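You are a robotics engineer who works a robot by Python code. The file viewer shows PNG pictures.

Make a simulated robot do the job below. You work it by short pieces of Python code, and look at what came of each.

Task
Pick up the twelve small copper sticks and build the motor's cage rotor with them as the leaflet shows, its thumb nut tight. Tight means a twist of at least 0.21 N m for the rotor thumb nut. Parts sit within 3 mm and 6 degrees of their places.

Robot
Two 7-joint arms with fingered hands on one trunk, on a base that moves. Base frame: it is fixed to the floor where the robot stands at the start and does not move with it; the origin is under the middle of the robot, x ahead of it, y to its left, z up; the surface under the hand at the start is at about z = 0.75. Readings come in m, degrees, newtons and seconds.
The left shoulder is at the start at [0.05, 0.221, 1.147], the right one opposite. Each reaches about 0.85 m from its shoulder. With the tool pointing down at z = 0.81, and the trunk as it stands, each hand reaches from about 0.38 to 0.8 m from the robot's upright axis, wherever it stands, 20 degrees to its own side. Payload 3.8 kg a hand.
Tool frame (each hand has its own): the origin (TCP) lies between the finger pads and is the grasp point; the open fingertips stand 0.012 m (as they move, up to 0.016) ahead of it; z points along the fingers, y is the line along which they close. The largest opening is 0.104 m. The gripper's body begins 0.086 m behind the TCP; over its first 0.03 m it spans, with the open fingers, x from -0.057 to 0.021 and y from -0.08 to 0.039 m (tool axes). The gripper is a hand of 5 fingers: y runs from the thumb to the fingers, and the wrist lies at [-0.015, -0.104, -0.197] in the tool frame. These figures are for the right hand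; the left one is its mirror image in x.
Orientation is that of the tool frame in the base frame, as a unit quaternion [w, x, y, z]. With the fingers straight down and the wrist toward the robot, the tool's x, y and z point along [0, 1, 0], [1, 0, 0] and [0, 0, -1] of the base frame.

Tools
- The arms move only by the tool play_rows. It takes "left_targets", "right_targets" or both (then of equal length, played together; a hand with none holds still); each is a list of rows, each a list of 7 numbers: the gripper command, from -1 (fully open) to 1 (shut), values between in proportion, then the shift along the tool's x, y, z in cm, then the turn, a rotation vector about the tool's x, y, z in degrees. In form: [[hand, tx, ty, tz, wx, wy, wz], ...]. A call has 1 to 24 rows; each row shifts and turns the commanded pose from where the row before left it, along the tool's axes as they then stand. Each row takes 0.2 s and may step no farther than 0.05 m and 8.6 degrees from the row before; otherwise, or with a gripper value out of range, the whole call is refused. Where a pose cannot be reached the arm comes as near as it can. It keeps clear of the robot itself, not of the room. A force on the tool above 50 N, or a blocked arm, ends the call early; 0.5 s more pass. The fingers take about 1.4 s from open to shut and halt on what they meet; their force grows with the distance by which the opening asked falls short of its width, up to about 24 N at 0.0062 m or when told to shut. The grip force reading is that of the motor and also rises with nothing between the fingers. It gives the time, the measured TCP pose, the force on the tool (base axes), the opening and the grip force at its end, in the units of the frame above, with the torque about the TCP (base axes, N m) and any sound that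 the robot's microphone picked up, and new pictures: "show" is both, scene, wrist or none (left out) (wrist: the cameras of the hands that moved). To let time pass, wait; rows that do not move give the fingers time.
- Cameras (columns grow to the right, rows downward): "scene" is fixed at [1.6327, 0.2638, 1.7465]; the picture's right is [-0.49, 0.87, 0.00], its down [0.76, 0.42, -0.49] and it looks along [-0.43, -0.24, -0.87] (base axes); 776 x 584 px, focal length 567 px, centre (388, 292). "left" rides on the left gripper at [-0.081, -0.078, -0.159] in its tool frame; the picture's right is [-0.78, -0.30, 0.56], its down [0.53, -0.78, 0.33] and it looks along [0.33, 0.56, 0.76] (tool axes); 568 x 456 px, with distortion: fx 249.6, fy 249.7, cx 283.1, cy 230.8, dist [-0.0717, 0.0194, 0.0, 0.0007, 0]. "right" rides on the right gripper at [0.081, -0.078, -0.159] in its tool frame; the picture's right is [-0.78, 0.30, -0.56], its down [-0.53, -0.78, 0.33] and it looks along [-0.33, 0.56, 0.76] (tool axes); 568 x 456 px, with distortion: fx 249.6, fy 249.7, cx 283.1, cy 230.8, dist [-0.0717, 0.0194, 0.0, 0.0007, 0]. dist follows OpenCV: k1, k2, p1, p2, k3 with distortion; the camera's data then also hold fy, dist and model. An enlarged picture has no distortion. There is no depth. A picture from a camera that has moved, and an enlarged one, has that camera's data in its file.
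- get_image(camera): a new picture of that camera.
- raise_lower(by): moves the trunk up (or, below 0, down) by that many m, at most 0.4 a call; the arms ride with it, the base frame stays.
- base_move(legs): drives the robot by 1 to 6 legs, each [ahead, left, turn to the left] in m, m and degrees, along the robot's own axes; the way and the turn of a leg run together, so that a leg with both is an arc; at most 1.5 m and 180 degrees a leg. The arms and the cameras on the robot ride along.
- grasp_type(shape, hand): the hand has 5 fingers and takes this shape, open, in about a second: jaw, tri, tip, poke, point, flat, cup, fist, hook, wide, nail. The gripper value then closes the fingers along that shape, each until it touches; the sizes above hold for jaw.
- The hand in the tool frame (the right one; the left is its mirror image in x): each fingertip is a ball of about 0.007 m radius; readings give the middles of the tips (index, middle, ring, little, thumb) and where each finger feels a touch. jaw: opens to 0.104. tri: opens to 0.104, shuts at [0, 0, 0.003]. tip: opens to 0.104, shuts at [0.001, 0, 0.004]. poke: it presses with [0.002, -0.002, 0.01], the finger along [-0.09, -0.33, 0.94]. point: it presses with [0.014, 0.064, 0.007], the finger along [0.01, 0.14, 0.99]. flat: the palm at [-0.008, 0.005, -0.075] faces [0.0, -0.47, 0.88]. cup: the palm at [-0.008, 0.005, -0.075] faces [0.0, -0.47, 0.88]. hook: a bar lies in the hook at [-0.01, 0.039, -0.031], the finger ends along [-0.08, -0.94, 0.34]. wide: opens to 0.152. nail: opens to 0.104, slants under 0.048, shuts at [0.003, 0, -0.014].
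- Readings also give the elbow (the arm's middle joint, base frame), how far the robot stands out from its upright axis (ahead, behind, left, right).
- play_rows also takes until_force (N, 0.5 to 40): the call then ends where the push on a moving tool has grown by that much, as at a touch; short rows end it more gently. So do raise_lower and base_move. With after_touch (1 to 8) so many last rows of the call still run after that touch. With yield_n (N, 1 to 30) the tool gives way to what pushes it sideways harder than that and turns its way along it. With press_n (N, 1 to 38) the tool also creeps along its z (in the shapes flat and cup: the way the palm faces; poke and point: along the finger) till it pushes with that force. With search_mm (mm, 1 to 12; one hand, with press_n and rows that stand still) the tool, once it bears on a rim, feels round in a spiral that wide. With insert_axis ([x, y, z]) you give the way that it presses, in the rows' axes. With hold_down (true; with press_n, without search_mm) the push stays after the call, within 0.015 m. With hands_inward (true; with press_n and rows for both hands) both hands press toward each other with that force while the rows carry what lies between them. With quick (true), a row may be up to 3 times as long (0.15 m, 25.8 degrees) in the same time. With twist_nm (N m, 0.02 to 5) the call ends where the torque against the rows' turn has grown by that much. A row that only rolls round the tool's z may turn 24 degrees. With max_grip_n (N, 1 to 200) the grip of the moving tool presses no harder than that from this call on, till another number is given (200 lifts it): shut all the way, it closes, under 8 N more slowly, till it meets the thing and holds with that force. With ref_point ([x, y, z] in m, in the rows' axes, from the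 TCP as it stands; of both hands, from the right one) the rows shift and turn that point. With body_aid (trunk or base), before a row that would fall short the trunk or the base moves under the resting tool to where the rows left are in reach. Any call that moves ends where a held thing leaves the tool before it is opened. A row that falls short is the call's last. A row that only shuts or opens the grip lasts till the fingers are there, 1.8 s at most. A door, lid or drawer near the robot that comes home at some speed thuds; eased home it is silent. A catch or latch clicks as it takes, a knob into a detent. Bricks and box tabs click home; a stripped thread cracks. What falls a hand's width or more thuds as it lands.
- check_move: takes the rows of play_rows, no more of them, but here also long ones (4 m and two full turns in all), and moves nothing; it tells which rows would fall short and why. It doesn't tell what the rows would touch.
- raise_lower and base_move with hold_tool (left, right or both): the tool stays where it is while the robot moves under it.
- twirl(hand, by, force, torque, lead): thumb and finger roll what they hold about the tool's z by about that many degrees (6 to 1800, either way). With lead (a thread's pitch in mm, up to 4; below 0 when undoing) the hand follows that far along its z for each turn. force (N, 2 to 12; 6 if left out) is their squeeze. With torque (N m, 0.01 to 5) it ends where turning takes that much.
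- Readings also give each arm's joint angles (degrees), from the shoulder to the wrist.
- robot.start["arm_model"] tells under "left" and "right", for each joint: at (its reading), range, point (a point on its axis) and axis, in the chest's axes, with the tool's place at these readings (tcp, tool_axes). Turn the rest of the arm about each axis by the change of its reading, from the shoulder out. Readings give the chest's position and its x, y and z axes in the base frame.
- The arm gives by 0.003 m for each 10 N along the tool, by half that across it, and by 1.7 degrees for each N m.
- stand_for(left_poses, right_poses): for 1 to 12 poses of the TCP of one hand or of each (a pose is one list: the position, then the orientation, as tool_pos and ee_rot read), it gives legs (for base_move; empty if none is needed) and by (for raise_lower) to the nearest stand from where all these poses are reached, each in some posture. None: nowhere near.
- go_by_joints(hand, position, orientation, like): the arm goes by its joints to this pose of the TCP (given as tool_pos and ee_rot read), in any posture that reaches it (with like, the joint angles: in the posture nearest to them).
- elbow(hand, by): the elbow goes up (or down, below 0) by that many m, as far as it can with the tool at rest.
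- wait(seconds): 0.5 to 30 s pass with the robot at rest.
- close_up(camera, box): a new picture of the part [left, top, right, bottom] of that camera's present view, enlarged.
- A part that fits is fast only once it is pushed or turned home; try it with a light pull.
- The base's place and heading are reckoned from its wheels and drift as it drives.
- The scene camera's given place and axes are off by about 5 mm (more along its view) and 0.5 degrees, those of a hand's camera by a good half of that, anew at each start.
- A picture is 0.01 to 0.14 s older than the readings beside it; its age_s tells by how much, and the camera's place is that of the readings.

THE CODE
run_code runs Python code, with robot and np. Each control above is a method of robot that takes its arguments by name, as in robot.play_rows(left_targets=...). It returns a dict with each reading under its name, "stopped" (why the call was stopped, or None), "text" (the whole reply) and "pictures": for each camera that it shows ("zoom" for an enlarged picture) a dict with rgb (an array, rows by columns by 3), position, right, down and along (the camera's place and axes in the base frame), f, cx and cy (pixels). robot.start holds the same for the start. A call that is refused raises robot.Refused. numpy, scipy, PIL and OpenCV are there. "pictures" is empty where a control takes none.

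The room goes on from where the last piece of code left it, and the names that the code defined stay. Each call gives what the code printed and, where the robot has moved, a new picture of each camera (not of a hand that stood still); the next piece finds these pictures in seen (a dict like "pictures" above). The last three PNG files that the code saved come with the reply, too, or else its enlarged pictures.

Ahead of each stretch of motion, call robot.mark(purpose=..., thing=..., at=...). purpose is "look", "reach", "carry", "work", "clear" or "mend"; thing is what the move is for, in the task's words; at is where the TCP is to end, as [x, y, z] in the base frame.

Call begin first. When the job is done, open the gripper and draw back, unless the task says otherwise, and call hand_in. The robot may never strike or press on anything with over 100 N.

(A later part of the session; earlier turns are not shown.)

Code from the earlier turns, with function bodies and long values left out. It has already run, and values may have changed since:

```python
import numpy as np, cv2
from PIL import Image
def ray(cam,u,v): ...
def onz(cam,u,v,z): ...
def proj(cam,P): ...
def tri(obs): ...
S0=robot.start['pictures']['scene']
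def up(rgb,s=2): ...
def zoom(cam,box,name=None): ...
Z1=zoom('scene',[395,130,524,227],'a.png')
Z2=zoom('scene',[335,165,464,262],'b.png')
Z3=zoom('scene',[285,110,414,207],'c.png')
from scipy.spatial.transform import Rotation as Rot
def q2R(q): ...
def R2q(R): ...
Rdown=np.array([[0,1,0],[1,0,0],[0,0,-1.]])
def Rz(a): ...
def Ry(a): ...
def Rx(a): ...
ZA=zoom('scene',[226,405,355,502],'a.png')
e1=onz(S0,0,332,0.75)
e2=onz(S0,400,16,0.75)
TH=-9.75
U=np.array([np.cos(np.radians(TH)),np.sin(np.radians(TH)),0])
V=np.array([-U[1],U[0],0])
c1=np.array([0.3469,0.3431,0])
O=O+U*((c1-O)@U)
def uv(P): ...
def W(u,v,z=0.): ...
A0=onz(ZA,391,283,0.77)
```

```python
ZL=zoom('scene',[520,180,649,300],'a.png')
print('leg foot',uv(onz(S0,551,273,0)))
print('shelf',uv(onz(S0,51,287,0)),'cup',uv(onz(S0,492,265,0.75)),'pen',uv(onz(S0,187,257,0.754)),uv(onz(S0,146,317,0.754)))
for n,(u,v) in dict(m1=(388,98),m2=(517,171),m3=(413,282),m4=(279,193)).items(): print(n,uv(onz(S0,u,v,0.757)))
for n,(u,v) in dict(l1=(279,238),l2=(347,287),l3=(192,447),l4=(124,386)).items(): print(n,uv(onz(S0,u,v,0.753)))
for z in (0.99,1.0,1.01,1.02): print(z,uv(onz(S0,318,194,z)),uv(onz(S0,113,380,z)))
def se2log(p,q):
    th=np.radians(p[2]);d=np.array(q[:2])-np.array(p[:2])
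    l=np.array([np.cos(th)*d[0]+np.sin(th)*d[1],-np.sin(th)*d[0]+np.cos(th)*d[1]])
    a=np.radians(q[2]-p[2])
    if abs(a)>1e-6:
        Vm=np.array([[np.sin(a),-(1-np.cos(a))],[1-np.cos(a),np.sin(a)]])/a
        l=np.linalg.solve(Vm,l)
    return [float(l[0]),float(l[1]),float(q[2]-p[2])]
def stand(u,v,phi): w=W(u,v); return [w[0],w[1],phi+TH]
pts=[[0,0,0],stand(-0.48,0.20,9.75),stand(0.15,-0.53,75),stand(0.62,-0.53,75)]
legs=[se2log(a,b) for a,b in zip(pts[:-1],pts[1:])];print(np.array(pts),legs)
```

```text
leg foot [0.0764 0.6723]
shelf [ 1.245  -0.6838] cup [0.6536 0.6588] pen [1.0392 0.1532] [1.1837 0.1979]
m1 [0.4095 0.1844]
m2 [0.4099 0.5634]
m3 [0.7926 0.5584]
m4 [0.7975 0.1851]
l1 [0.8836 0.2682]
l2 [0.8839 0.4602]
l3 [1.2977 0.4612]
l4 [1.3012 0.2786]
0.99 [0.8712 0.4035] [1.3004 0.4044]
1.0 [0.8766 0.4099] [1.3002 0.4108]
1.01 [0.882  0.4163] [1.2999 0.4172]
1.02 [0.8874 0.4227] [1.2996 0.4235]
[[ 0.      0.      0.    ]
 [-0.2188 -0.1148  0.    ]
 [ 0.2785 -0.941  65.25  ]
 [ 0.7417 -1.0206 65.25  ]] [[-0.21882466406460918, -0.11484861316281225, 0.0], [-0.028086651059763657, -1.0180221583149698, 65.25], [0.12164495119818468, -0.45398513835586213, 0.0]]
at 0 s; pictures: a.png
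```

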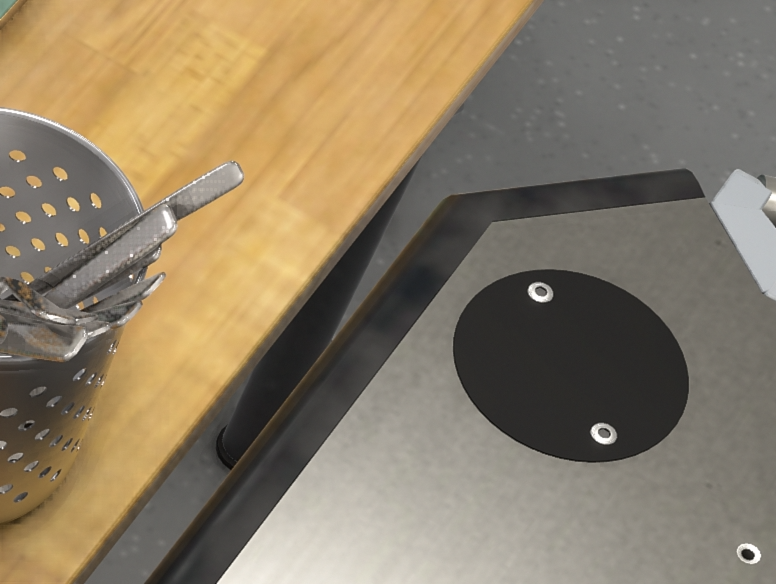

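```python
LOG=[]
def st(r):
    global ST
    ST=r; LOG.append({k:v for k,v in r.items() if k not in('pictures','text')})
    return r
st(robot.start)
w=W(0.92,-0.08,0.973)
robot.mark(purpose='reach',thing='the side of the table with the leaflet and the rotor parts',at=[float(x) for x in w])
r=st(robot.base_move(legs=legs))
print(r['text'])
```

```text
clock: 10.3
left_tool_pos: [0.7776, -0.5053, 0.9952]
left_ee_rot: [0.001, 0.219, 0.976, 0.0]
left_force: [0.4, 0.0, -0.3]
left_ft_torque: [-0.02, 0.0, 0.02]
left_opening: 0.1035
left_gripper_force: 0.2
left_shape: jaw
left_fingertips: [[-0.0057, 0.0587, 0.0031], [0.0111, 0.0594, 0.0033], [0.0285, 0.0599, -0.0006], [0.043, 0.0565, -0.0187], [-0.0002, -0.059, 0.0015]]
left_joint angles: [62.6, 58.1, -41.9, 123.1, 53.4, -90.5, 49.4]
left_elbow: [0.4273, -0.6686, 1.0638]
right_tool_pos: [1.0882, -0.7276, 0.973]
right_ee_rot: [-0.001, 0.219, 0.976, 0.0]
right_force: [0.3, -0.2, 0.5]
right_ft_torque: [-0.03, 0.05, 0.03]
right_opening: 0.1037
right_gripper_force: 0.0
right_shape: jaw
right_fingertips: [[0.0066, 0.0578, 0.0027], [-0.0108, 0.0587, 0.0039], [-0.0281, 0.059, 0.0001], [-0.043, 0.0576, -0.0196], [0.0002, -0.0588, 0.0017]]
right_joint angles: [58.1, 58.0, -43.8, 137.4, -130.8, 95.9, -118.7]
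right_elbow: [1.2496, -1.0684, 1.0512]
trunk travel left (down, up): [-0.225, 0.231]
robot x, y, heading: [0.7566, -1.0454, 65.0]
stands out: [0.577, 0.391, 0.536, 0.531]
chest position: [0.7571, -1.0369, 1.1525]
chest axes: [[0.4235, 0.8948, -0.1412], [-0.9038, 0.4279, 0.0009], [0.0613, 0.1272, 0.99]]
cut short: leg 2
at 10 s; pictures: scene, right, left
```

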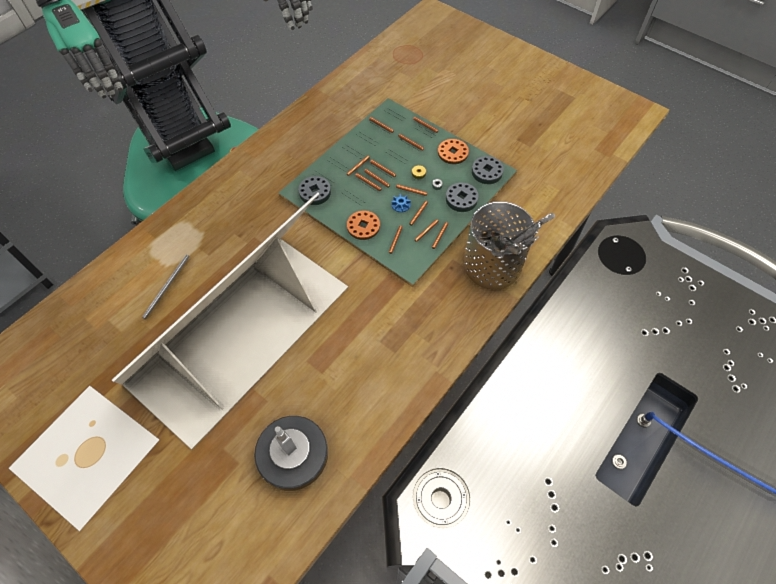

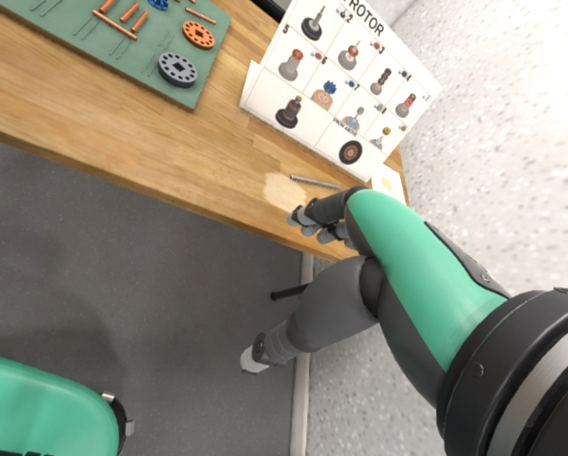

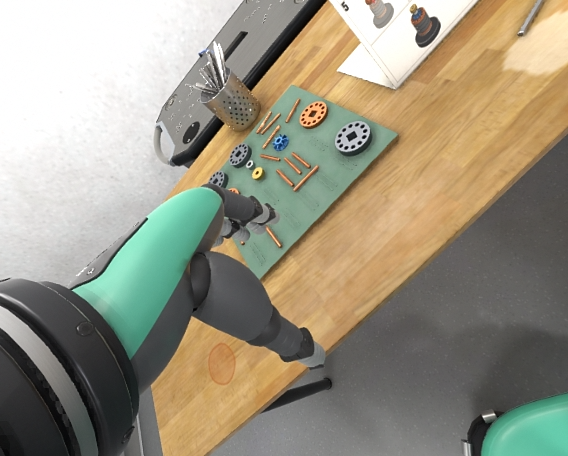

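```python
print(r['stopped'])
P1={k:dict(v) for k,v in seen.items()}
def rectify(cam,P0,ex,ey,w,h,s):
    xs,ys=np.meshgrid(np.arange(int(w*s))/s,np.arange(int(h*s))/s)
    P=P0+xs.reshape(-1,1)*ex+ys.reshape(-1,1)*ey
    q=proj(cam,P).astype(np.float32).reshape(xs.shape+(2,))
    return cv2.remap(cam['rgb'],q[...,0],q[...,1],cv2.INTER_CUBIC)
LZ=[zoom('right',b) for b in ([235,0,445,185],[265,0,365,80],[330,25,430,105],[255,65,355,145],[320,95,420,175])]
Image.fromarray(up(LZ[0]['rgb'])).save('a.png')
Image.fromarray(up(np.hstack([LZ[1]['rgb'],LZ[2]['rgb']]),1.5)).save('b.png')
Image.fromarray(up(np.hstack([LZ[3]['rgb'],LZ[4]['rgb']]),1.5)).save('c.png')
```

```text
None
at 10 s; pictures: a.png, b.png, c.png
```

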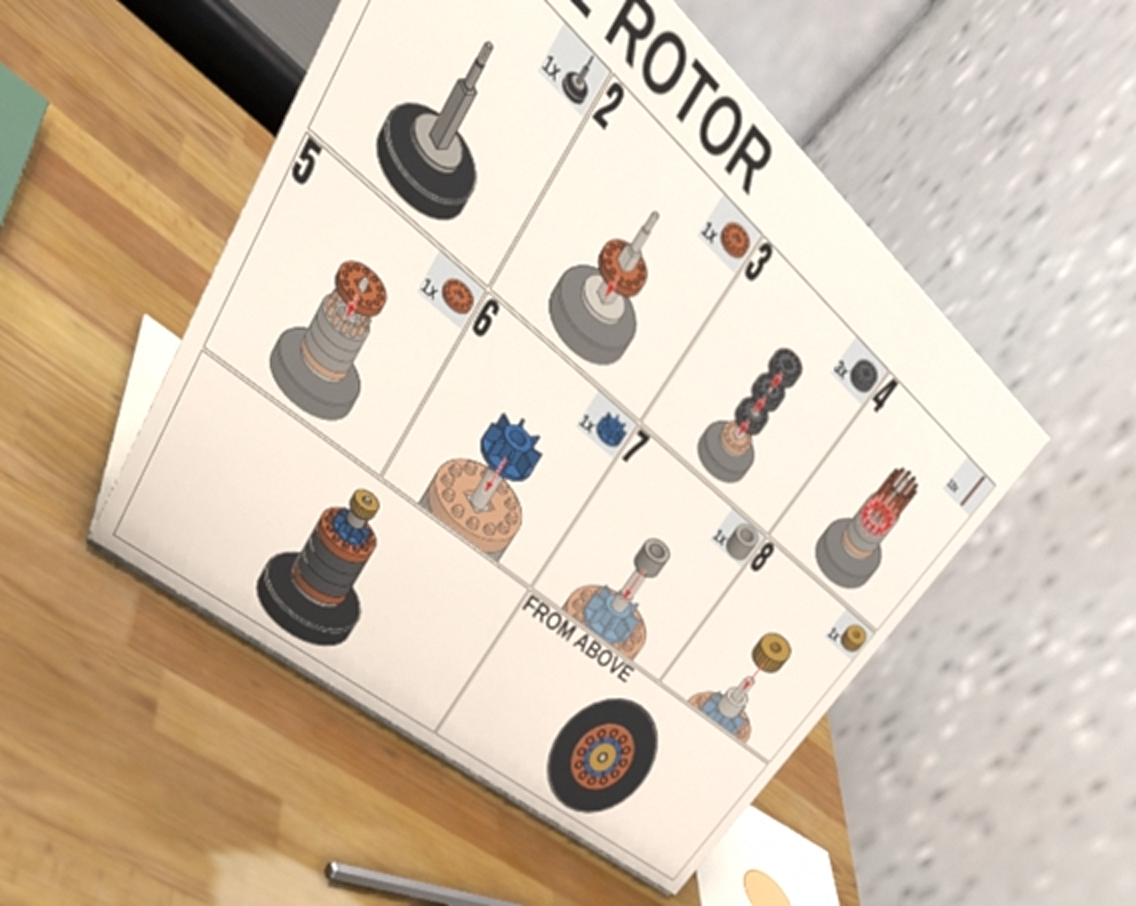

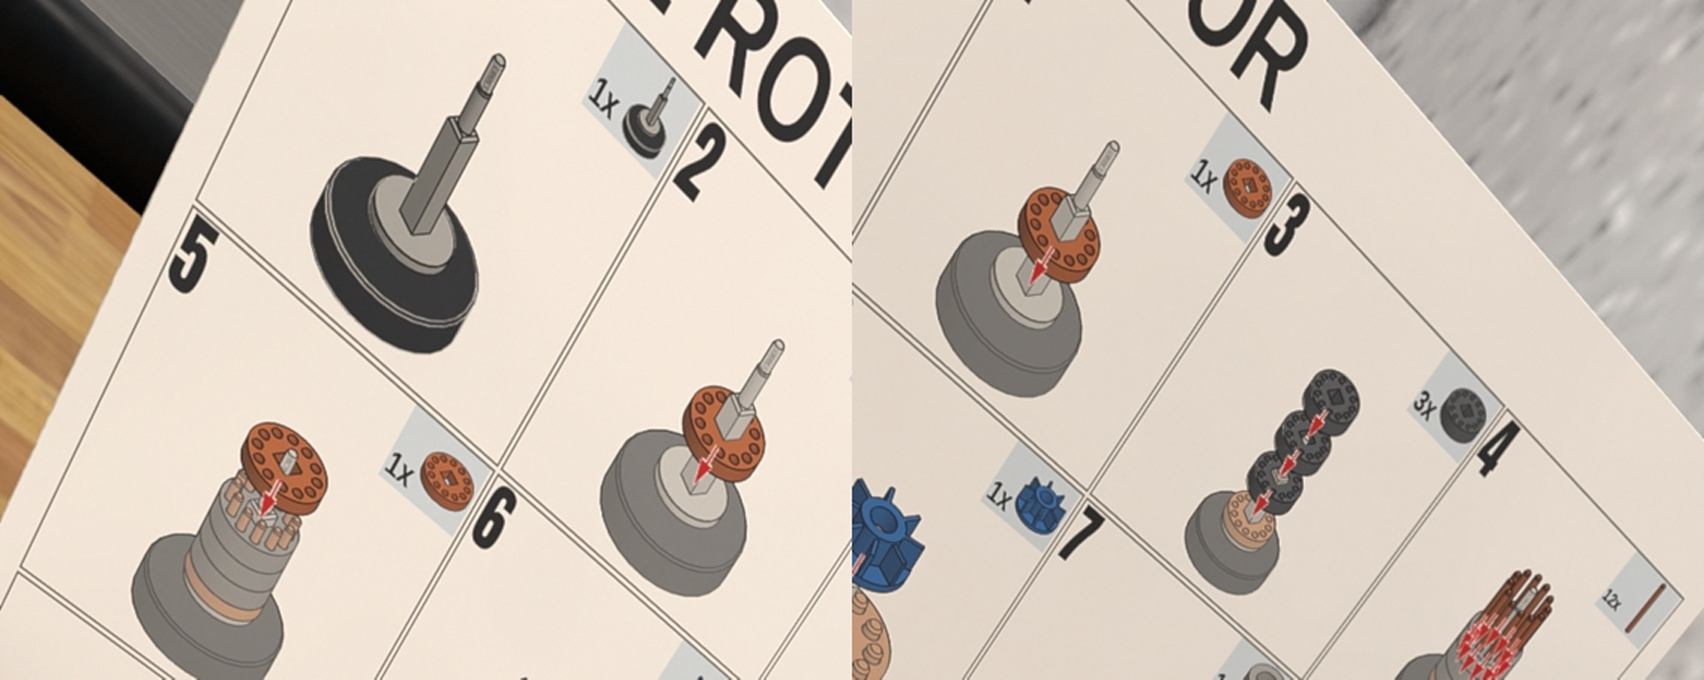

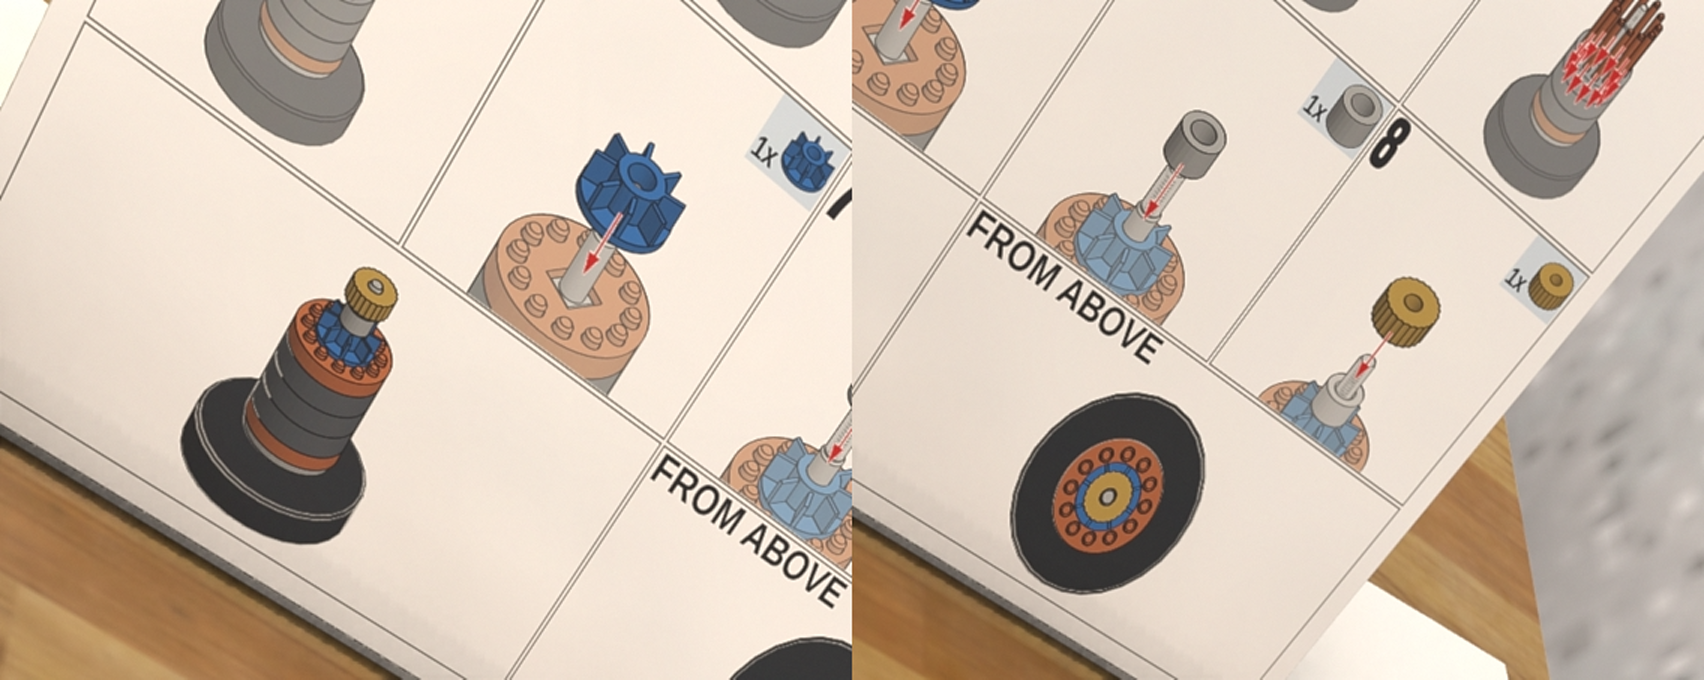

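```python
import time
R1=P1['right'];L1=P1['left'];S1=P1['scene']
print('m4 right',uv(onz(R1,194,107,0.757)),'left',uv(onz(L1,398,134,0.757)),'scene',uv(onz(S0,279,193,0.757)))
print('l1 right',uv(onz(R1,240,107,0.753)),'left',uv(onz(L1,396,89,0.753)),'scene',uv(onz(S0,279,238,0.753)))
print('m3 left',uv(onz(L1,292,85,0.757)),uv(onz(S0,413,282,0.757)))
def tips(r,h):
    return np.array(r[h+'_tool_pos'])+np.array(r[h+'_fingertips'])@q2R(r[h+'_ee_rot']).T
def drawpts(cam,P,img=None,s=1,col=(255,0,0),rad=3):
    img=up(cam['rgb'],s).copy() if img is None else img
    for p in proj(cam,P): cv2.circle(img,(int(round((p[0])*s)),int(round((p[1])*s))),rad,col,1)
    return img
z=zoom('scene',[30,20,160,117]);a=drawpts(z,tips(ST,'right'),rad=18)
z=zoom('scene',[230,0,360,97]);b=drawpts(z,tips(ST,'left'),rad=18)
Image.fromarray(np.hstack([a,b])).save('a.png')
z1=zoom('right',[262,80,322,135]);z2=zoom('right',[320,125,380,175])
Image.fromarray(up(np.hstack([z1['rgb'],z2['rgb']]),1.5)).save('b.png')
z3=zoom('left',[380,0,470,60]);z4=zoom('left',[290,90,385,166])
Image.fromarray(up(np.hstack([z3['rgb'],z4['rgb']]),1.5)).save('c.png')
```

```text
m4 right [0.8191 0.1766] left [0.8176 0.168 ] scene [0.7975 0.1851]
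l1 right [0.9073 0.2503] left [0.9007 0.2502] scene [0.8836 0.2682]
m3 left [0.8202 0.5469] [0.7926 0.5584]
at 10 s; pictures: a.png, b.png, c.png
```

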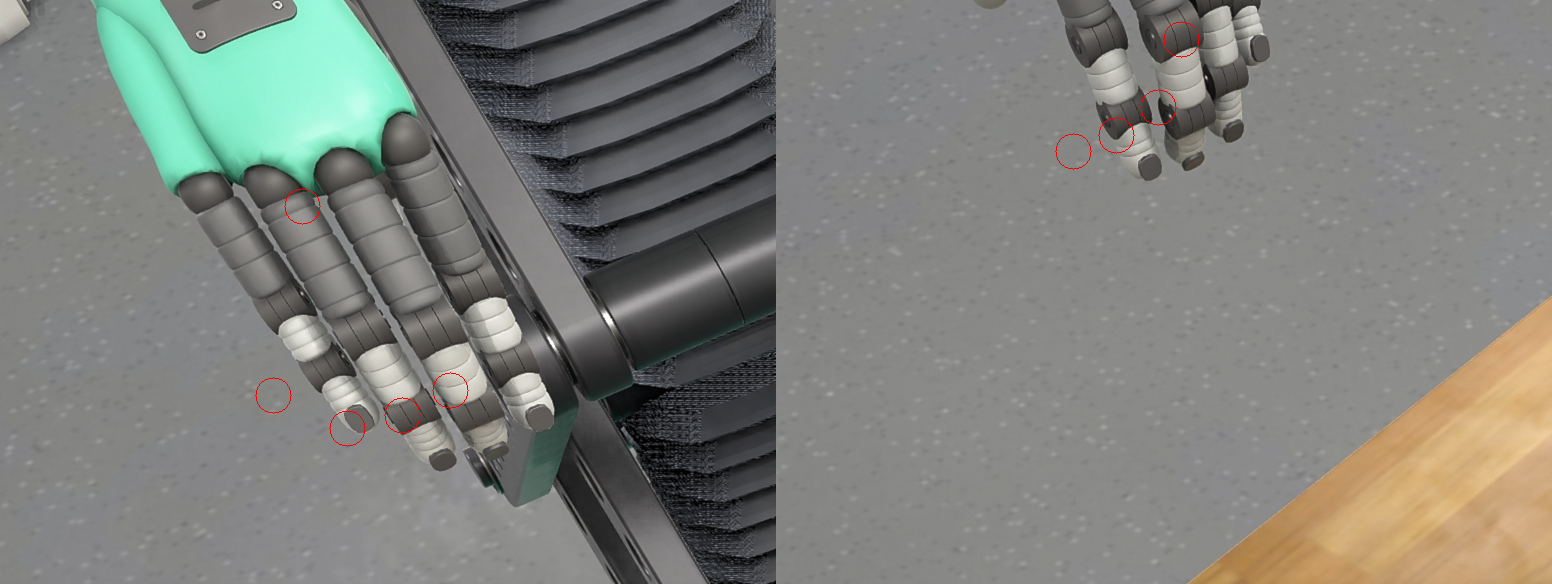

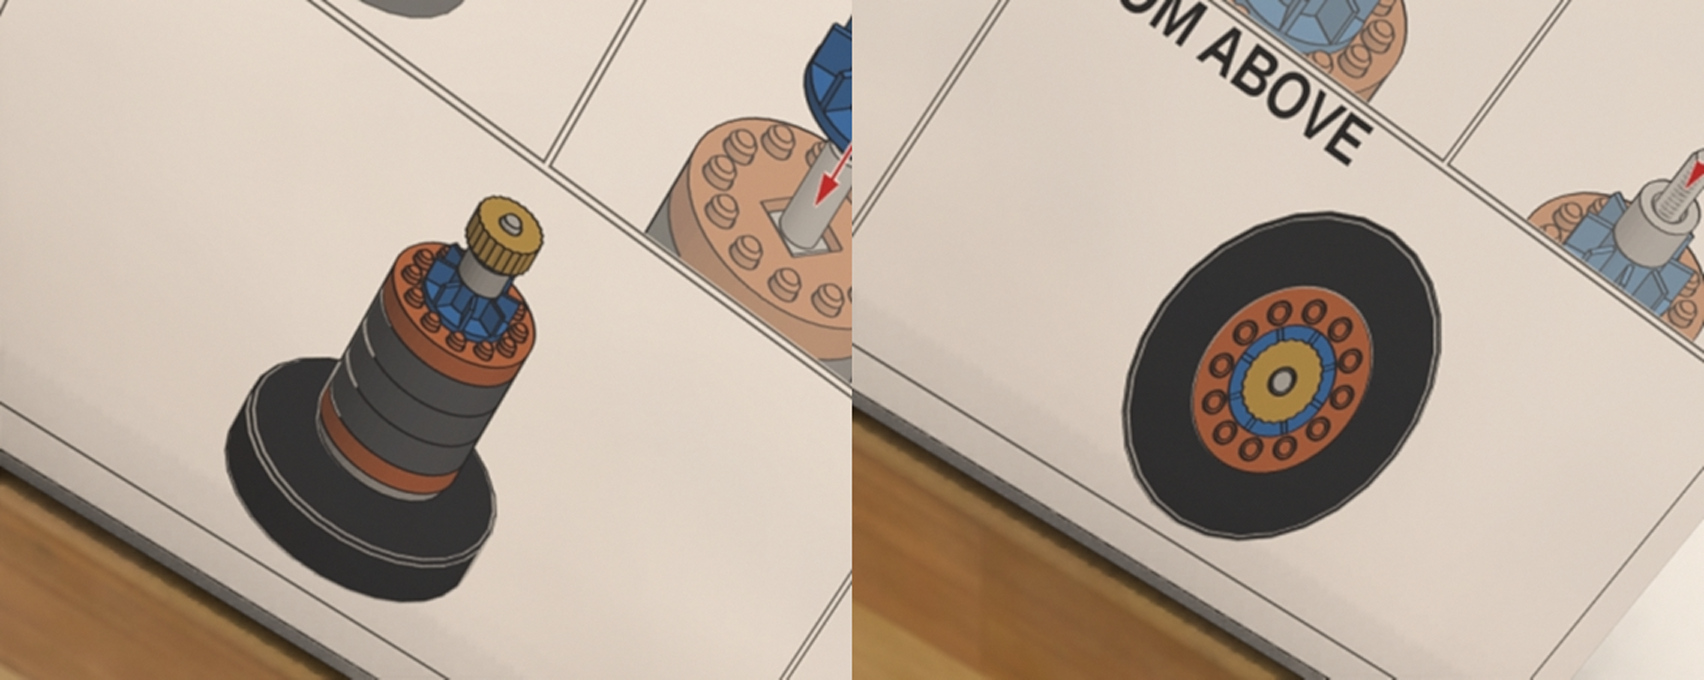

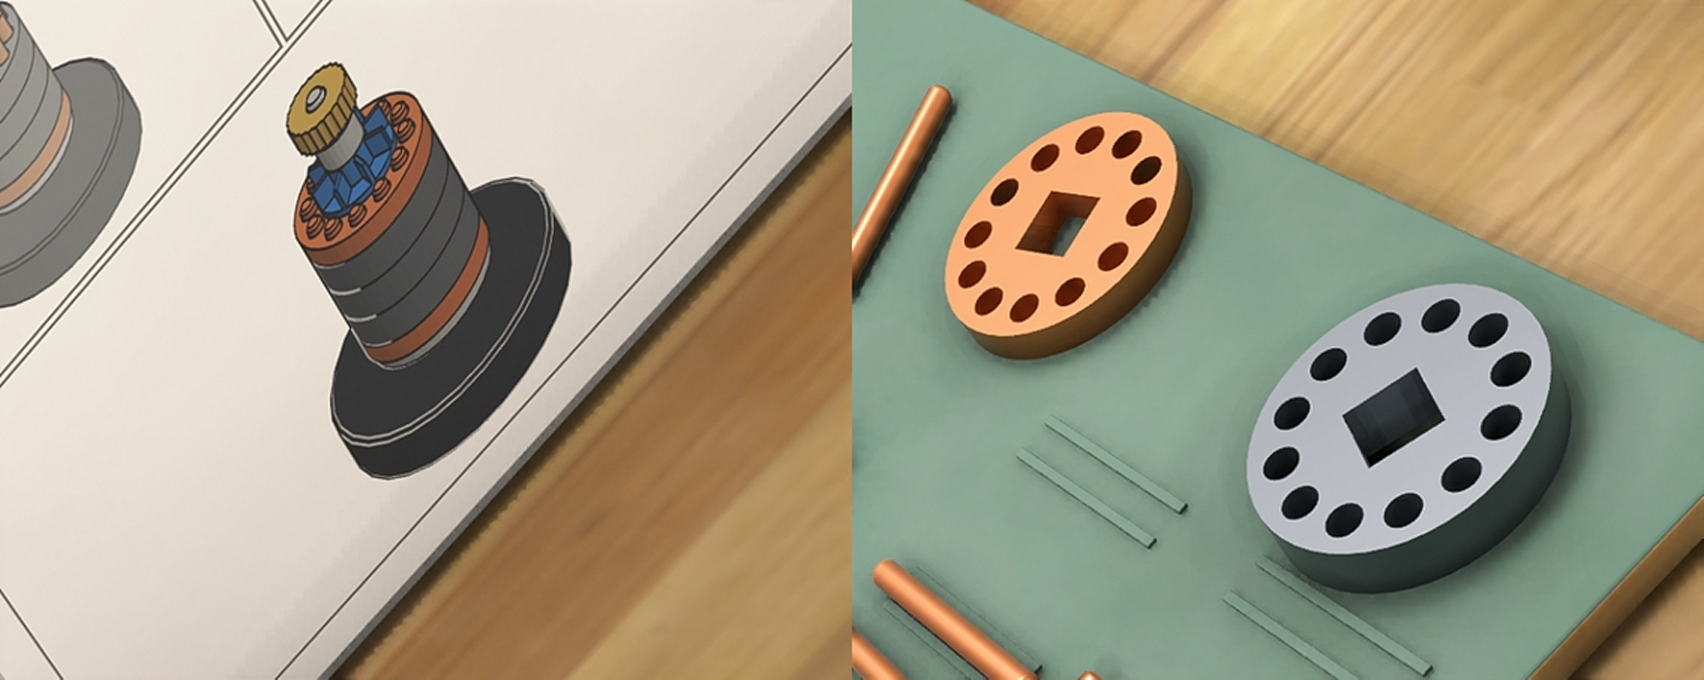

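```python
from scipy.optimize import least_squares
AM=robot.start['arm_model']
def fk(h,q):
    m=AM[h];R=np.eye(3);t=np.zeros(3);pts=[]
    for i in range(7):
        a=np.array(m['axis'][i]);a=a/np.linalg.norm(a);p=np.array(m['point'][i])
        pts.append(R@p+t)
        Ri=Rot.from_rotvec(a*np.radians(q[i]-m['at'][i])).as_matrix()
        t=t+R@(p-Ri@p);R=R@Ri
    return R@np.array(m['tcp'])+t,R@np.array(m['tool_axes']).T,np.array(pts)
def chest(r): return np.array(r['chest position']),np.array(r['chest axes']).T
def chest_at(u,v,phi,dz=0):
    s=stand(u,v,phi);Rb=Rz(s[2]);c0,C0=chest(robot.start)
    return np.array([s[0],s[1],0])+Rb@(c0+[0,0,dz]),Rb@C0
def fkw(h,q,ch):
    p,R,pts=fk(h,q);return ch[0]+ch[1]@p,ch[1]@R,ch[0]+pts@ch[1].T
def ik(h,P,R,ch,q0,wq=1e-4,elz=None):
    rg=np.array(AM[h]['range']);lo,hi=rg[:,0]+2,rg[:,1]-2
    q0=np.clip(np.array(q0,float),lo+.1,hi-.1)
    def f(q):
        p,Rr,pts=fkw(h,q,ch)
        e=[(p-P),0.2*Rot.from_matrix(R.T@Rr).as_rotvec(),wq*np.radians(q-q0)*10]
        if elz is not None: e.append([0.02*(pts[3][2]-elz)])
        return np.concatenate(e)
    s=least_squares(f,q0,bounds=(lo,hi),x_scale=50,max_nfev=60)
    return s.x,np.linalg.norm(s.fun[:6])
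for h in ('left','right'):
    p,R,pts=fkw(h,ST[h+'_joint angles'],chest(ST));print(p,ST[h+'_tool_pos'],pts[3],ST[h+'_elbow'])
def uvz(P): return np.array([*uv(P),P[2]])
def leafdist(P):
    a=uvz(P);e=np.array([0,0.148,0.257]);L=np.linalg.norm(e);e/=L
    d=a-np.array([0.883,0.268,0.753]);s=np.clip(d[0],0,0.418);t=np.clip(d@e,0,L)
    return np.linalg.norm(d-np.array([s,0,0])-t*e)
def armclear(h,q,ch):
    p,R,pts=fkw(h,q,ch)
    fa=min(leafdist(pts[3]+s*(pts[5]-pts[3])) for s in np.linspace(0,1,21))
    ua=min(leafdist(pts[1]+s*(pts[3]-pts[1])) for s in np.linspace(0,1,11))
    return round(ua,3),round(fa,3),round(leafdist(pts[6]),3)
b1=onz(ZA,378,306,0.787);b2=onz(ZA,426,260,0.787);d=uv(b2)-uv(b1);print('square',np.degrees(np.arctan2(d[1],d[0])),np.linalg.norm(d))
def Rtab(yaw): return Rz(yaw+TH)@Rdown
AP=W(1.197,0.6065,0.847)
for (u0,phi,dz) in [(0.92,125,0),(0.92,125,0.08),(0.95,135,0.08),(0.95,135,0.0),(0.98,145,0.08),(0.98,145,0.12),(1.0,160,0.12)]:
    ch=chest_at(u0,-0.2,phi,dz)
    for yaw in (83,):
        for elz in (1.0,1.1,1.2,1.3):
            q,e=ik('right',AP,Rtab(yaw),ch,ST['right_joint angles'],elz=elz)
            print(u0,phi,dz,yaw,np.round(q),round(e,4),uvz(fkw('right',q,ch)[2][3]),armclear('right',q,ch))
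```

```text
[ 0.7769 -0.5044  0.9966] [0.7776, -0.5053, 0.9952] [ 0.4244 -0.6676  1.0661] [0.4273, -0.6686, 1.0638]
[ 1.0872 -0.7263  0.9736] [1.0882, -0.7276, 0.973] [ 1.25   -1.0657  1.0525] [1.2496, -1.0684, 1.0512]
square 174.7606385556742 0.017715309725185622
0.92 125 0 83 [  27.   60.    4.   64. -139.   63. -160.] 0.0 [1.2367 0.1749 1.0176] (np.float64(0.213), np.float64(0.028), np.float64(0.118))
0.92 125 0 83 [  46.   79.  -44.   64. -115.   48. -147.] 0.0 [1.2662 0.183  1.0974] (np.float64(0.246), np.float64(0.048), np.float64(0.118))
0.92 125 0 83 [  73.   81.  -79.   64. -108.   44. -145.] 0.0 [1.2655 0.1874 1.1201] (np.float64(0.253), np.float64(0.054), np.float64(0.118))
0.92 125 0 83 [ 108.   80. -121.   64. -101.   39. -143.] 0.0 [1.2609 0.1929 1.1429] (np.float64(0.26), np.float64(0.059), np.float64(0.118))
0.92 125 0.08 83 [  29.   46.   15.   55. -152.   57. -170.] 0.0 [1.1906 0.1718 1.0502] (np.float64(0.232), np.float64(0.036), np.float64(0.118))
0.92 125 0.08 83 [  31.   65.  -21.   55. -127.   46. -153.] 0.0 [1.2392 0.1812 1.1119] (np.float64(0.254), np.float64(0.051), np.float64(0.118))
0.92 125 0.08 83 [  57.   74.  -69.   55. -110.   36. -145.] 0.0 [1.2448 0.197  1.1626] (np.float64(0.267), np.float64(0.063), np.float64(0.118))
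0.92 125 0.08 83 [  71.   75.  -89.   55. -105.   32. -143.] 0.0001 [1.2419 0.2027 1.1774] (np.float64(0.271), np.float64(0.066), np.float64(0.118))
0.95 135 0.08 83 [  11.   45.   34.   65. -153.   60. -168.] 0.0001 [1.2018 0.1718 1.0341] (np.float64(0.224), np.float64(0.032), np.float64(0.118))
0.95 135 0.08 83 [  29.   88.  -53.   65. -107.   29. -133.] 0.0001 [1.2566 0.2178 1.2021] (np.float64(0.276), np.float64(0.072), np.float64(0.118))
0.95 135 0.08 83 [  37.   89.  -62.   65. -107.   29. -133.] 0.0 [1.2562 0.2182 1.2031] (np.float64(0.276), np.float64(0.072), np.float64(0.118))
0.95 135 0.08 83 [  42.   89.  -68.   65. -106.   29. -133.] 0.0001 [1.256  0.2184 1.2037] (np.float64(0.277), np.float64(0.072), np.float64(0.118))
0.95 135 0.0 83 [ 102.   97. -111.   73. -110.   43. -139.] 0.0 [1.2819 0.1952 1.1342] (np.float64(0.253), np.float64(0.057), np.float64(0.118))
0.95 135 0.0 83 [  66.   96.  -80.   73. -105.   39. -137.] 0.0 [1.2778 0.1997 1.1513] (np.float64(0.258), np.float64(0.061), np.float64(0.118))
0.95 135 0.0 83 [  37.   98.  -56.   73. -101.   36. -136.] 0.0 [1.2721 0.2042 1.1669] (np.float64(0.264), np.float64(0.064), np.float64(0.118))
0.95 135 0.0 83 [  -8.  110.  -31.   73.  -82.   22. -135.] 0.0001 [1.2346 0.224  1.2189] (np.float64(0.284), np.float64(0.074), np.float64(0.118))
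0.98 145 0.08 83 [ 141.  116. -139.   71. -126.   44. -142.] 0.0004 [1.2752 0.1932 1.1333] (np.float64(0.255), np.float64(0.057), np.float64(0.118))
0.98 145 0.08 83 [ 143.  118. -139.   71. -128.   45. -143.] 0.0 [1.2739 0.1908 1.1259] (np.float64(0.253), np.float64(0.055), np.float64(0.118))
0.98 145 0.08 83 [  60.  100.  -96.   71. -105.   22. -123.] 0.0 [1.2489 0.2386 1.237 ] (np.float64(0.288), np.float64(0.078), np.float64(0.118))
0.98 145 0.08 83 [  27.  101.  -72.   71. -100.   17. -120.] 0.0 [1.2328 0.2493 1.254 ] (np.float64(0.296), np.float64(0.081), np.float64(0.118))
0.98 145 0.12 83 [ 113.   99. -145.   65. -111.   23. -125.] 0.0001 [1.249  0.2368 1.2347] (np.float64(0.287), np.float64(0.078), np.float64(0.118))
0.98 145 0.12 83 [  58.   94. -100.   65. -106.   17. -119.] 0.0 [1.2317 0.2516 1.2568] (np.float64(0.297), np.float64(0.082), np.float64(0.118))
0.98 145 0.12 83 [  42.   94.  -87.   65. -105.   16. -118.] 0.0 [1.2285 0.2539 1.2599] (np.float64(0.298), np.float64(0.082), np.float64(0.118))
0.98 145 0.12 83 [  29.   94.  -75.   65. -104.   15. -117.] 0.0 [1.2256 0.2559 1.2626] (np.float64(0.299), np.float64(0.083), np.float64(0.118))
1.0 160 0.12 83 [ 140.  137. -122.   66. -132.   44. -155.] 0.0001 [1.2305 0.1828 1.1235] (np.float64(0.259), np.float64(0.054), np.float64(0.118))
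1.0 160 0.12 83 [ 106.  120. -134.   66. -110.   23. -133.] 0.0003 [1.2345 0.2299 1.2278] (np.float64(0.286), np.float64(0.076), np.float64(0.118))
1.0 160 0.12 83 [  49.  104. -117.   66. -107.    0.  -97.] 0.0001 [1.1627 0.2845 1.2898] (np.float64(0.309), np.float64(0.086), np.float64(0.118))
1.0 160 0.12 83 [  48.  104. -116.   66. -108.    0.  -95.] 0.0 [1.162  0.2848 1.29  ] (np.float64(0.309), np.float64(0.087), np.float64(0.118))
at 10 s; pictures: none, as the robot has not moved
```

```python
def mosaic(camname,c0,z,u0,u1,v0,v1,s,n=None,tile=(129,97)):
    # rectified top view (u right, v up) of plane z built from 6x zooms
    us,vs=np.meshgrid(u0+np.arange(int((u1-u0)*s))/s,v1-np.arange(int((v1-v0)*s))/s)
    P=O+us.reshape(-1,1)*U+vs.reshape(-1,1)*V+np.array([0,0,z])
    q=proj(c0,P);out=np.zeros((P.shape[0],3),np.uint8);best=np.full(P.shape[0],-1e9)
    H,Wd=c0['rgb'].shape[:2]
    x0,y0=np.maximum(q.min(0)-3,0);x1,y1=np.minimum(q.max(0)+3,[Wd,H])
    nx=int(np.ceil((x1-x0)/(tile[0]-14)));ny=int(np.ceil((y1-y0)/(tile[1]-14)))
    for cx in (np.linspace(x0+tile[0]/2-2,x1-tile[0]/2+2,nx) if nx>1 else [(x0+x1)/2]):
        for cy in (np.linspace(y0+tile[1]/2-2,y1-tile[1]/2+2,ny) if ny>1 else [(y0+y1)/2]):
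            cx=np.clip(cx,tile[0]/2,Wd-tile[0]/2);cy=np.clip(cy,tile[1]/2,H-tile[1]/2)
            zc=zoom(camname,[cx-tile[0]/2,cy-tile[1]/2,cx+tile[0]/2,cy+tile[1]/2])
            qq=proj(zc,P);h,w=zc['rgb'].shape[:2]
            m=np.minimum(np.minimum(qq[:,0],w-1-qq[:,0]),np.minimum(qq[:,1],h-1-qq[:,1]))
            mp=qq.astype(np.float32).reshape(us.shape+(2,))
            im=cv2.remap(zc['rgb'],mp[...,0],mp[...,1],cv2.INTER_LINEAR).reshape(-1,3)
            k=(m>best)&(m>0);out[k]=im[k];best[k]=m[k]
    return out.reshape(us.shape+(3,))
M=mosaic('scene',S0,0.764,0.39,0.82,0.16,0.59,3000)
hsv=cv2.cvtColor(M,cv2.COLOR_RGB2HSV);Mi=M.astype(int)
mask=((Mi[...,0]-Mi[...,1])>15).astype(np.uint8)
mask=cv2.morphologyEx(mask,cv2.MORPH_CLOSE,np.ones((5,5)))
n,lab,stt,cen=cv2.connectedComponentsWithStats(mask)
STK=[];vis=M.copy()
for i in range(1,n):
    if 3000<stt[i,4]<9000:
        ys,xs=np.nonzero(lab==i);p=np.stack([0.39+xs/3000,0.59-ys/3000],1);c=p.mean(0)
        w,e=np.linalg.eigh(np.cov((p-c).T));d=e[:,1];t=(p-c)@d;wd=(p-c)@e[:,0]
        ang=(np.degrees(np.arctan2(d[1],d[0]))+45)%180-45
        STK.append([c[0],c[1],ang]);print(len(STK)-1,c,round(ang,1),round(np.ptp(t)*1000,1),round(np.ptp(wd)*1000,1))
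        cv2.putText(vis,str(len(STK)-1),(int(xs.mean())+15,int(ys.mean())),0,1,(255,255,255),2)
STK=np.array(STK)
Image.fromarray(vis).save('a.png')
```

```text
0 [0.6692 0.5353] 12.5 74.7 8.2
1 [0.6766 0.5057] -3.8 74.1 8.8
2 [0.7363 0.4686] 20.0 74.5 8.1
3 [0.6507 0.4645] 8.3 74.4 8.4
4 [0.6102 0.4134] 109.4 72.5 10.1
5 [0.632  0.3314] 88.0 73.9 9.5
6 [0.4971 0.3239] 89.8 73.7 9.9
7 [0.601  0.3237] 90.0 73.7 9.7
8 [0.6528 0.3236] 89.8 73.7 9.5
9 [0.4302 0.3165] 89.3 73.7 10.5
10 [0.6297 0.2749] -2.3 74.3 9.9
11 [0.4974 0.2344] 89.8 74.3 10.2
at 10 s; pictures: a.png
```

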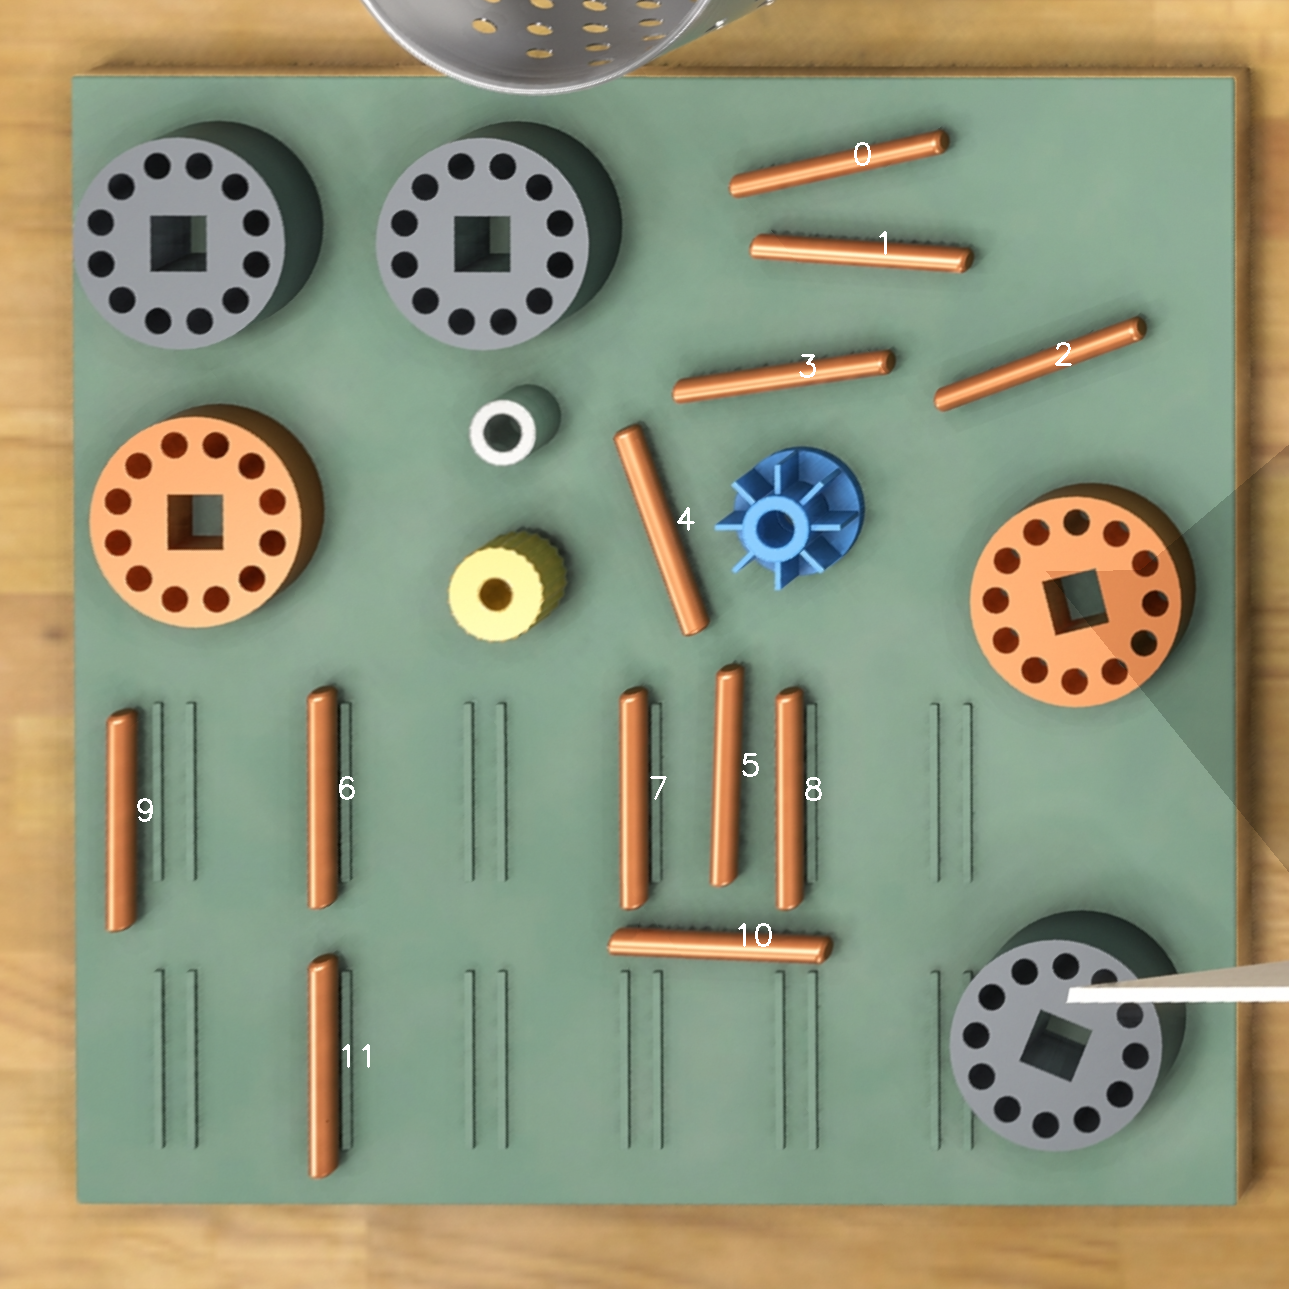

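```python
DN=np.array([0,0,-1.])
def dirv(a): return np.cos(np.radians(a))*U+np.sin(np.radians(a))*V
def Rins(h,hb,al=0):
    # index side down; hb = bearing (table frame) of tool z
    hz=dirv(hb);a=np.radians(al)
    z=hz*np.cos(a)+DN*np.sin(a);xi=DN*np.cos(a)-hz*np.sin(a)
    x=xi if h=='right' else -xi
    return np.stack([x,np.cross(z,x),z],1)
def marg(h,q):
    rg=np.array(AM[h]['range']);return np.minimum(q-rg[:,0],rg[:,1]-q).min()
def evalstand(h,u0,v0,phi,dz,arb,verbose=True):
    ch=chest_at(u0,v0,phi,dz);q0=robot.start[h+'_joint angles']
    out=[]
    for i,(u,v,a) in enumerate(STK):
        for yaw in (a-90,a+90):
            yaw=(yaw-phi+180)%360-180+phi
            if abs(yaw-phi)>125: continue
            q,e=ik(h,W(u,v,0.762),Rtab(yaw),ch,q0,elz=1.05+dz)
            print('stick',i,round(yaw),np.round(q),round(e,3),armclear(h,q,ch)[1])
    for n,(u,v) in dict(gA=(.46,.514),gB=(.561,.514),gC=(.748,.25),cA=(.46,.419),cB=(.752,.392)).items():
        q,e=ik(h,W(u,v,0.772),Rtab(phi+15),ch,q0,elz=1.05+dz);print(n,np.round(q),round(e,3))
    for hb in range(-30,121,30):
        q,e=ik(h,W(*arb,0.89),Rins(h,hb),ch,q0,elz=1.05+dz);print('ins',hb,np.round(q),round(e,3),uvz(fkw(h,q,ch)[2][3]),armclear(h,q,ch))
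evalstand('left',0.60,-0.22,60,-0.1,(0.87,0.13))
```

```text
stick 0 102 [ 72.  34. -58.  64.  30. -79.  67.] 0.0 0.209
stick 1 86 [ 69.  41. -59.  76.  36. -74.  58.] 0.0 0.229
stick 2 110 [ 74.  26. -64.  69.  28. -91.  84.] 0.0 0.126
stick 3 98 [ 67.  47. -61.  89.  33. -84.  75.] 0.0 0.233
stick 4 19 [ 49.  63. -40.  93.  84. -60. -24.] 0.0 0.376
stick 5 -2 [ 45.  64. -40. 103.  92. -64. -38.] 0.0 0.356
stick 5 178 [  97.   37. -102.   87.   82. -113.  167.] 0.0 0.161
stick 6 0 [ 68.  93. -75. 107. 119. -52. -60.] 0.0 0.492
stick 6 180 [  96.   63. -102.  107.   75. -113.  164.] 0.0 0.29
stick 7 0 [ 34.  69. -29. 107.  93. -63. -39.] 0.0 0.389
stick 7 180 [  97.   43. -103.   93.   82. -113.  170.] 0.0 0.19
stick 8 0 [ 48.  63. -44. 104.  89. -62. -33.] 0.0 0.337
stick 8 180 [  97.   33. -103.   84.   85. -113.  170.] 0.0 0.143
stick 9 -1 [ 132.  106. -132.  106.  113.  -66.  -65.] 0.0 0.559
stick 9 179 [  90.   76.  -95.  114.   69. -113.  157.] 0.0 0.357
stick 10 88 [ 53.  62. -60. 132.  31. -94.  88.] 0.0 0.33
stick 11 0 [ 127.  111. -130.  127.  101.  -59.  -48.] 0.0 0.504
stick 11 180 [  95.   70. -102.  124.   79. -113.  170.] 0.022 0.326
gA [ 38.  69. -27.  88.  56. -60.  26.] 0.0
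gB [ 57.  59. -45.  86.  48. -64.  36.] 0.0
gC [ 69.  43. -74. 121.  33. -95.  85.] 0.0
cA [ 63.  92. -69. 112.  58. -49.  49.] 0.0
cB [ 70.  41. -66.  96.  36. -80.  65.] 0.0
ins -30 [ 75.  32. -80.  78. 162. -82. 170.] 0.013 [0.4444 0.2104 0.945 ] (np.float64(0.462), np.float64(0.134), np.float64(0.131))
ins 0 [ 69.  50. -80. 109. -14.  39.  -9.] 0.0 [0.3484 0.1985 0.9488] (np.float64(0.557), np.float64(0.235), np.float64(0.213))
ins 30 [ 56.  53. -76. 130. -29.  -7.  -2.] 0.0 [0.3223 0.1752 0.9193] (np.float64(0.581), np.float64(0.311), np.float64(0.276))
ins 60 [  77.   36. -102.  135.  -32.  -65.    5.] 0.0 [0.4221 0.2109 0.9465] (np.float64(0.483), np.float64(0.36), np.float64(0.318))
ins 90 [  82.    9. -106.  121.  -21. -108.    7.] 0.0 [0.5589 0.1844 0.9549] (np.float64(0.367), np.float64(0.348), np.float64(0.339))
ins 120 [  48.  -10.  -80.   94.  -58. -113.  -18.] 0.0 [0.5939 0.0565 0.8316] (np.float64(0.367), np.float64(0.341), np.float64(0.342))
at 10 s; pictures: none, as the robot has not moved
```

```python
def Rtilt(yaw,beta): # wrist more upright by beta about tool x
    R=Rtab(yaw);Rb=R@Rx(beta)
    if (Rb@np.array([0,-0.104,-0.197]))[2]<0.197: Rb=R@Rx(-beta)
    return Rb
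for (u0,phi,dz) in [(0.95,135,0.1),(0.97,145,0.1)]:
    ch=chest_at(u0,-0.2,phi,dz);q=np.array(ST['right_joint angles'])
    print(u0,phi)
    for (u,v,z,yaw) in [(0.9,0.35,1.08,120),(1.1,0.52,1.06,95),(1.197,0.6065,0.97,85),(1.197,0.6065,0.846,85),(1.197,0.6065,0.90,85),(1.0,0.58,0.90,95),(0.88,0.55,0.90,100),(0.80,0.52,0.9,110),(0.78,0.42,0.9,120),(0.78,0.3,0.9,130),(0.80,0.2,0.9,140),(0.87,0.13,0.9,145),(0.87,0.13,0.846,145)]:
        q,e=ik('right',W(u,v,z),Rtilt(yaw,6),ch,q,elz=1.2)
        print((u,v,z),np.round(q),round(e,4),uvz(fkw('right',q,ch)[2][3]),[float(x) for x in armclear('right',q,ch)])
```

```text
0.95 135
(0.9, 0.35, 1.08) [   3.   75.   18.  130. -117.   89. -133.] 0.0 [1.2553 0.2094 1.1766] [0.265, 0.265, 0.253]
(1.1, 0.52, 1.06) [ -29.   71.   54.   99. -120.   81. -148.] 0.0 [1.2924 0.1713 1.1769] [0.296, 0.236, 0.216]
(1.197, 0.6065, 0.97) [ -23.   80.   30.   67. -110.   58. -154.] 0.0 [1.2723 0.201  1.2036] [0.289, 0.175, 0.18]
(1.197, 0.6065, 0.846) [  12.   75.  -17.   54. -109.   42. -155.] 0.0 [1.2437 0.2142 1.1631] [0.253, 0.076, 0.134]
(1.197, 0.6065, 0.9) [  -4.   83.   -5.   61. -103.   44. -151.] 0.0 [1.2598 0.2125 1.2045] [0.281, 0.125, 0.143]
(1.0, 0.58, 0.9) [  39.   73.  -39.   76. -124.   56. -136.] 0.0 [1.2129 0.2372 1.1694] [0.24, 0.114, 0.121]
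(0.88, 0.55, 0.9) [  65.   65.  -68.   77. -127.   59. -125.] 0.0 [1.1564 0.2636 1.174 ] [0.224, 0.109, 0.096]
(0.8, 0.52, 0.9) [  78.   58.  -84.   76. -123.   56. -126.] 0.0 [1.113  0.2766 1.1868] [0.225, 0.107, 0.091]
(0.78, 0.42, 0.9) [  80.   64.  -90.   97. -128.   57. -118.] 0.0 [1.1406 0.273  1.1965] [0.235, 0.124, 0.088]
(0.78, 0.3, 0.9) [  79.   68.  -93.  119. -137.   62. -110.] 0.0 [1.1607 0.2675 1.1984] [0.24, 0.199, 0.164]
(0.8, 0.2, 0.9) [  78.   70.  -99.  135. -146.   65. -105.] 0.0 [1.172  0.2633 1.1975] [0.242, 0.242, 0.235]
(0.87, 0.13, 0.9) [  67.   75.  -94.  142. -145.   64. -112.] 0.0409 [1.2032 0.2481 1.1906] [0.247, 0.247, 0.254]
(0.87, 0.13, 0.846) [  46.   76.  -85.  142. -162.   62. -107.] 0.013 [1.2195 0.2327 1.1677] [0.242, 0.242, 0.253]
0.97 145
(0.9, 0.35, 1.08) [ -25.   65.   51.  135. -119.   94. -135.] 0.0 [1.2451 0.2126 1.1502] [0.247, 0.247, 0.253]
(1.1, 0.52, 1.06) [ -54.   60.   79.  103. -117.   79. -148.] 0.0 [1.2937 0.1697 1.1843] [0.302, 0.239, 0.216]
(1.197, 0.6065, 0.97) [ -56.   68.   66.   72. -112.   59. -154.] 0.0 [1.2731 0.2007 1.1976] [0.286, 0.174, 0.18]
(1.197, 0.6065, 0.846) [ -50.   77.   32.   60.  -99.   35. -150.] 0.0 [1.2449 0.2288 1.1971] [0.265, 0.086, 0.134]
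(1.197, 0.6065, 0.9) [ -56.   72.   51.   67. -107.   46. -151.] 0.0 [1.2635 0.2113 1.1981] [0.278, 0.123, 0.143]
(1.0, 0.58, 0.9) [ -52.   87.   39.   82. -115.   47. -127.] 0.0 [1.2123 0.2573 1.2262] [0.268, 0.124, 0.121]
(0.88, 0.55, 0.9) [ -64.  103.   45.   84. -114.   46. -113.] 0.0 [1.1435 0.29   1.2518] [0.273, 0.111, 0.096]
(0.8, 0.52, 0.9) [ -64.  114.   42.   83. -111.   42. -113.] 0.0 [1.0909 0.3007 1.2665] [0.281, 0.11, 0.091]
(0.78, 0.42, 0.9) [ -64.  108.   46.  103. -125.   48. -106.] 0.0 [1.1205 0.296  1.2593] [0.277, 0.124, 0.088]
(0.78, 0.3, 0.9) [ -64.  105.   45.  124. -137.   55.  -98.] 0.0 [1.136  0.2922 1.2541] [0.274, 0.199, 0.164]
(0.8, 0.2, 0.9) [ -64.  105.   40.  140. -148.   60.  -92.] 0.0 [1.137  0.2919 1.252 ] [0.272, 0.255, 0.235]
(0.87, 0.13, 0.9) [ -60.  104.   30.  142. -143.   55.  -98.] 0.0561 [1.142  0.2904 1.2538] [0.274, 0.256, 0.241]
(0.87, 0.13, 0.846) [ -64.  115.   21.  142. -162.   57.  -76.] 0.0271 [1.092  0.301  1.2605] [0.276, 0.252, 0.245]
at 10 s; pictures: none, as the robot has not moved
```

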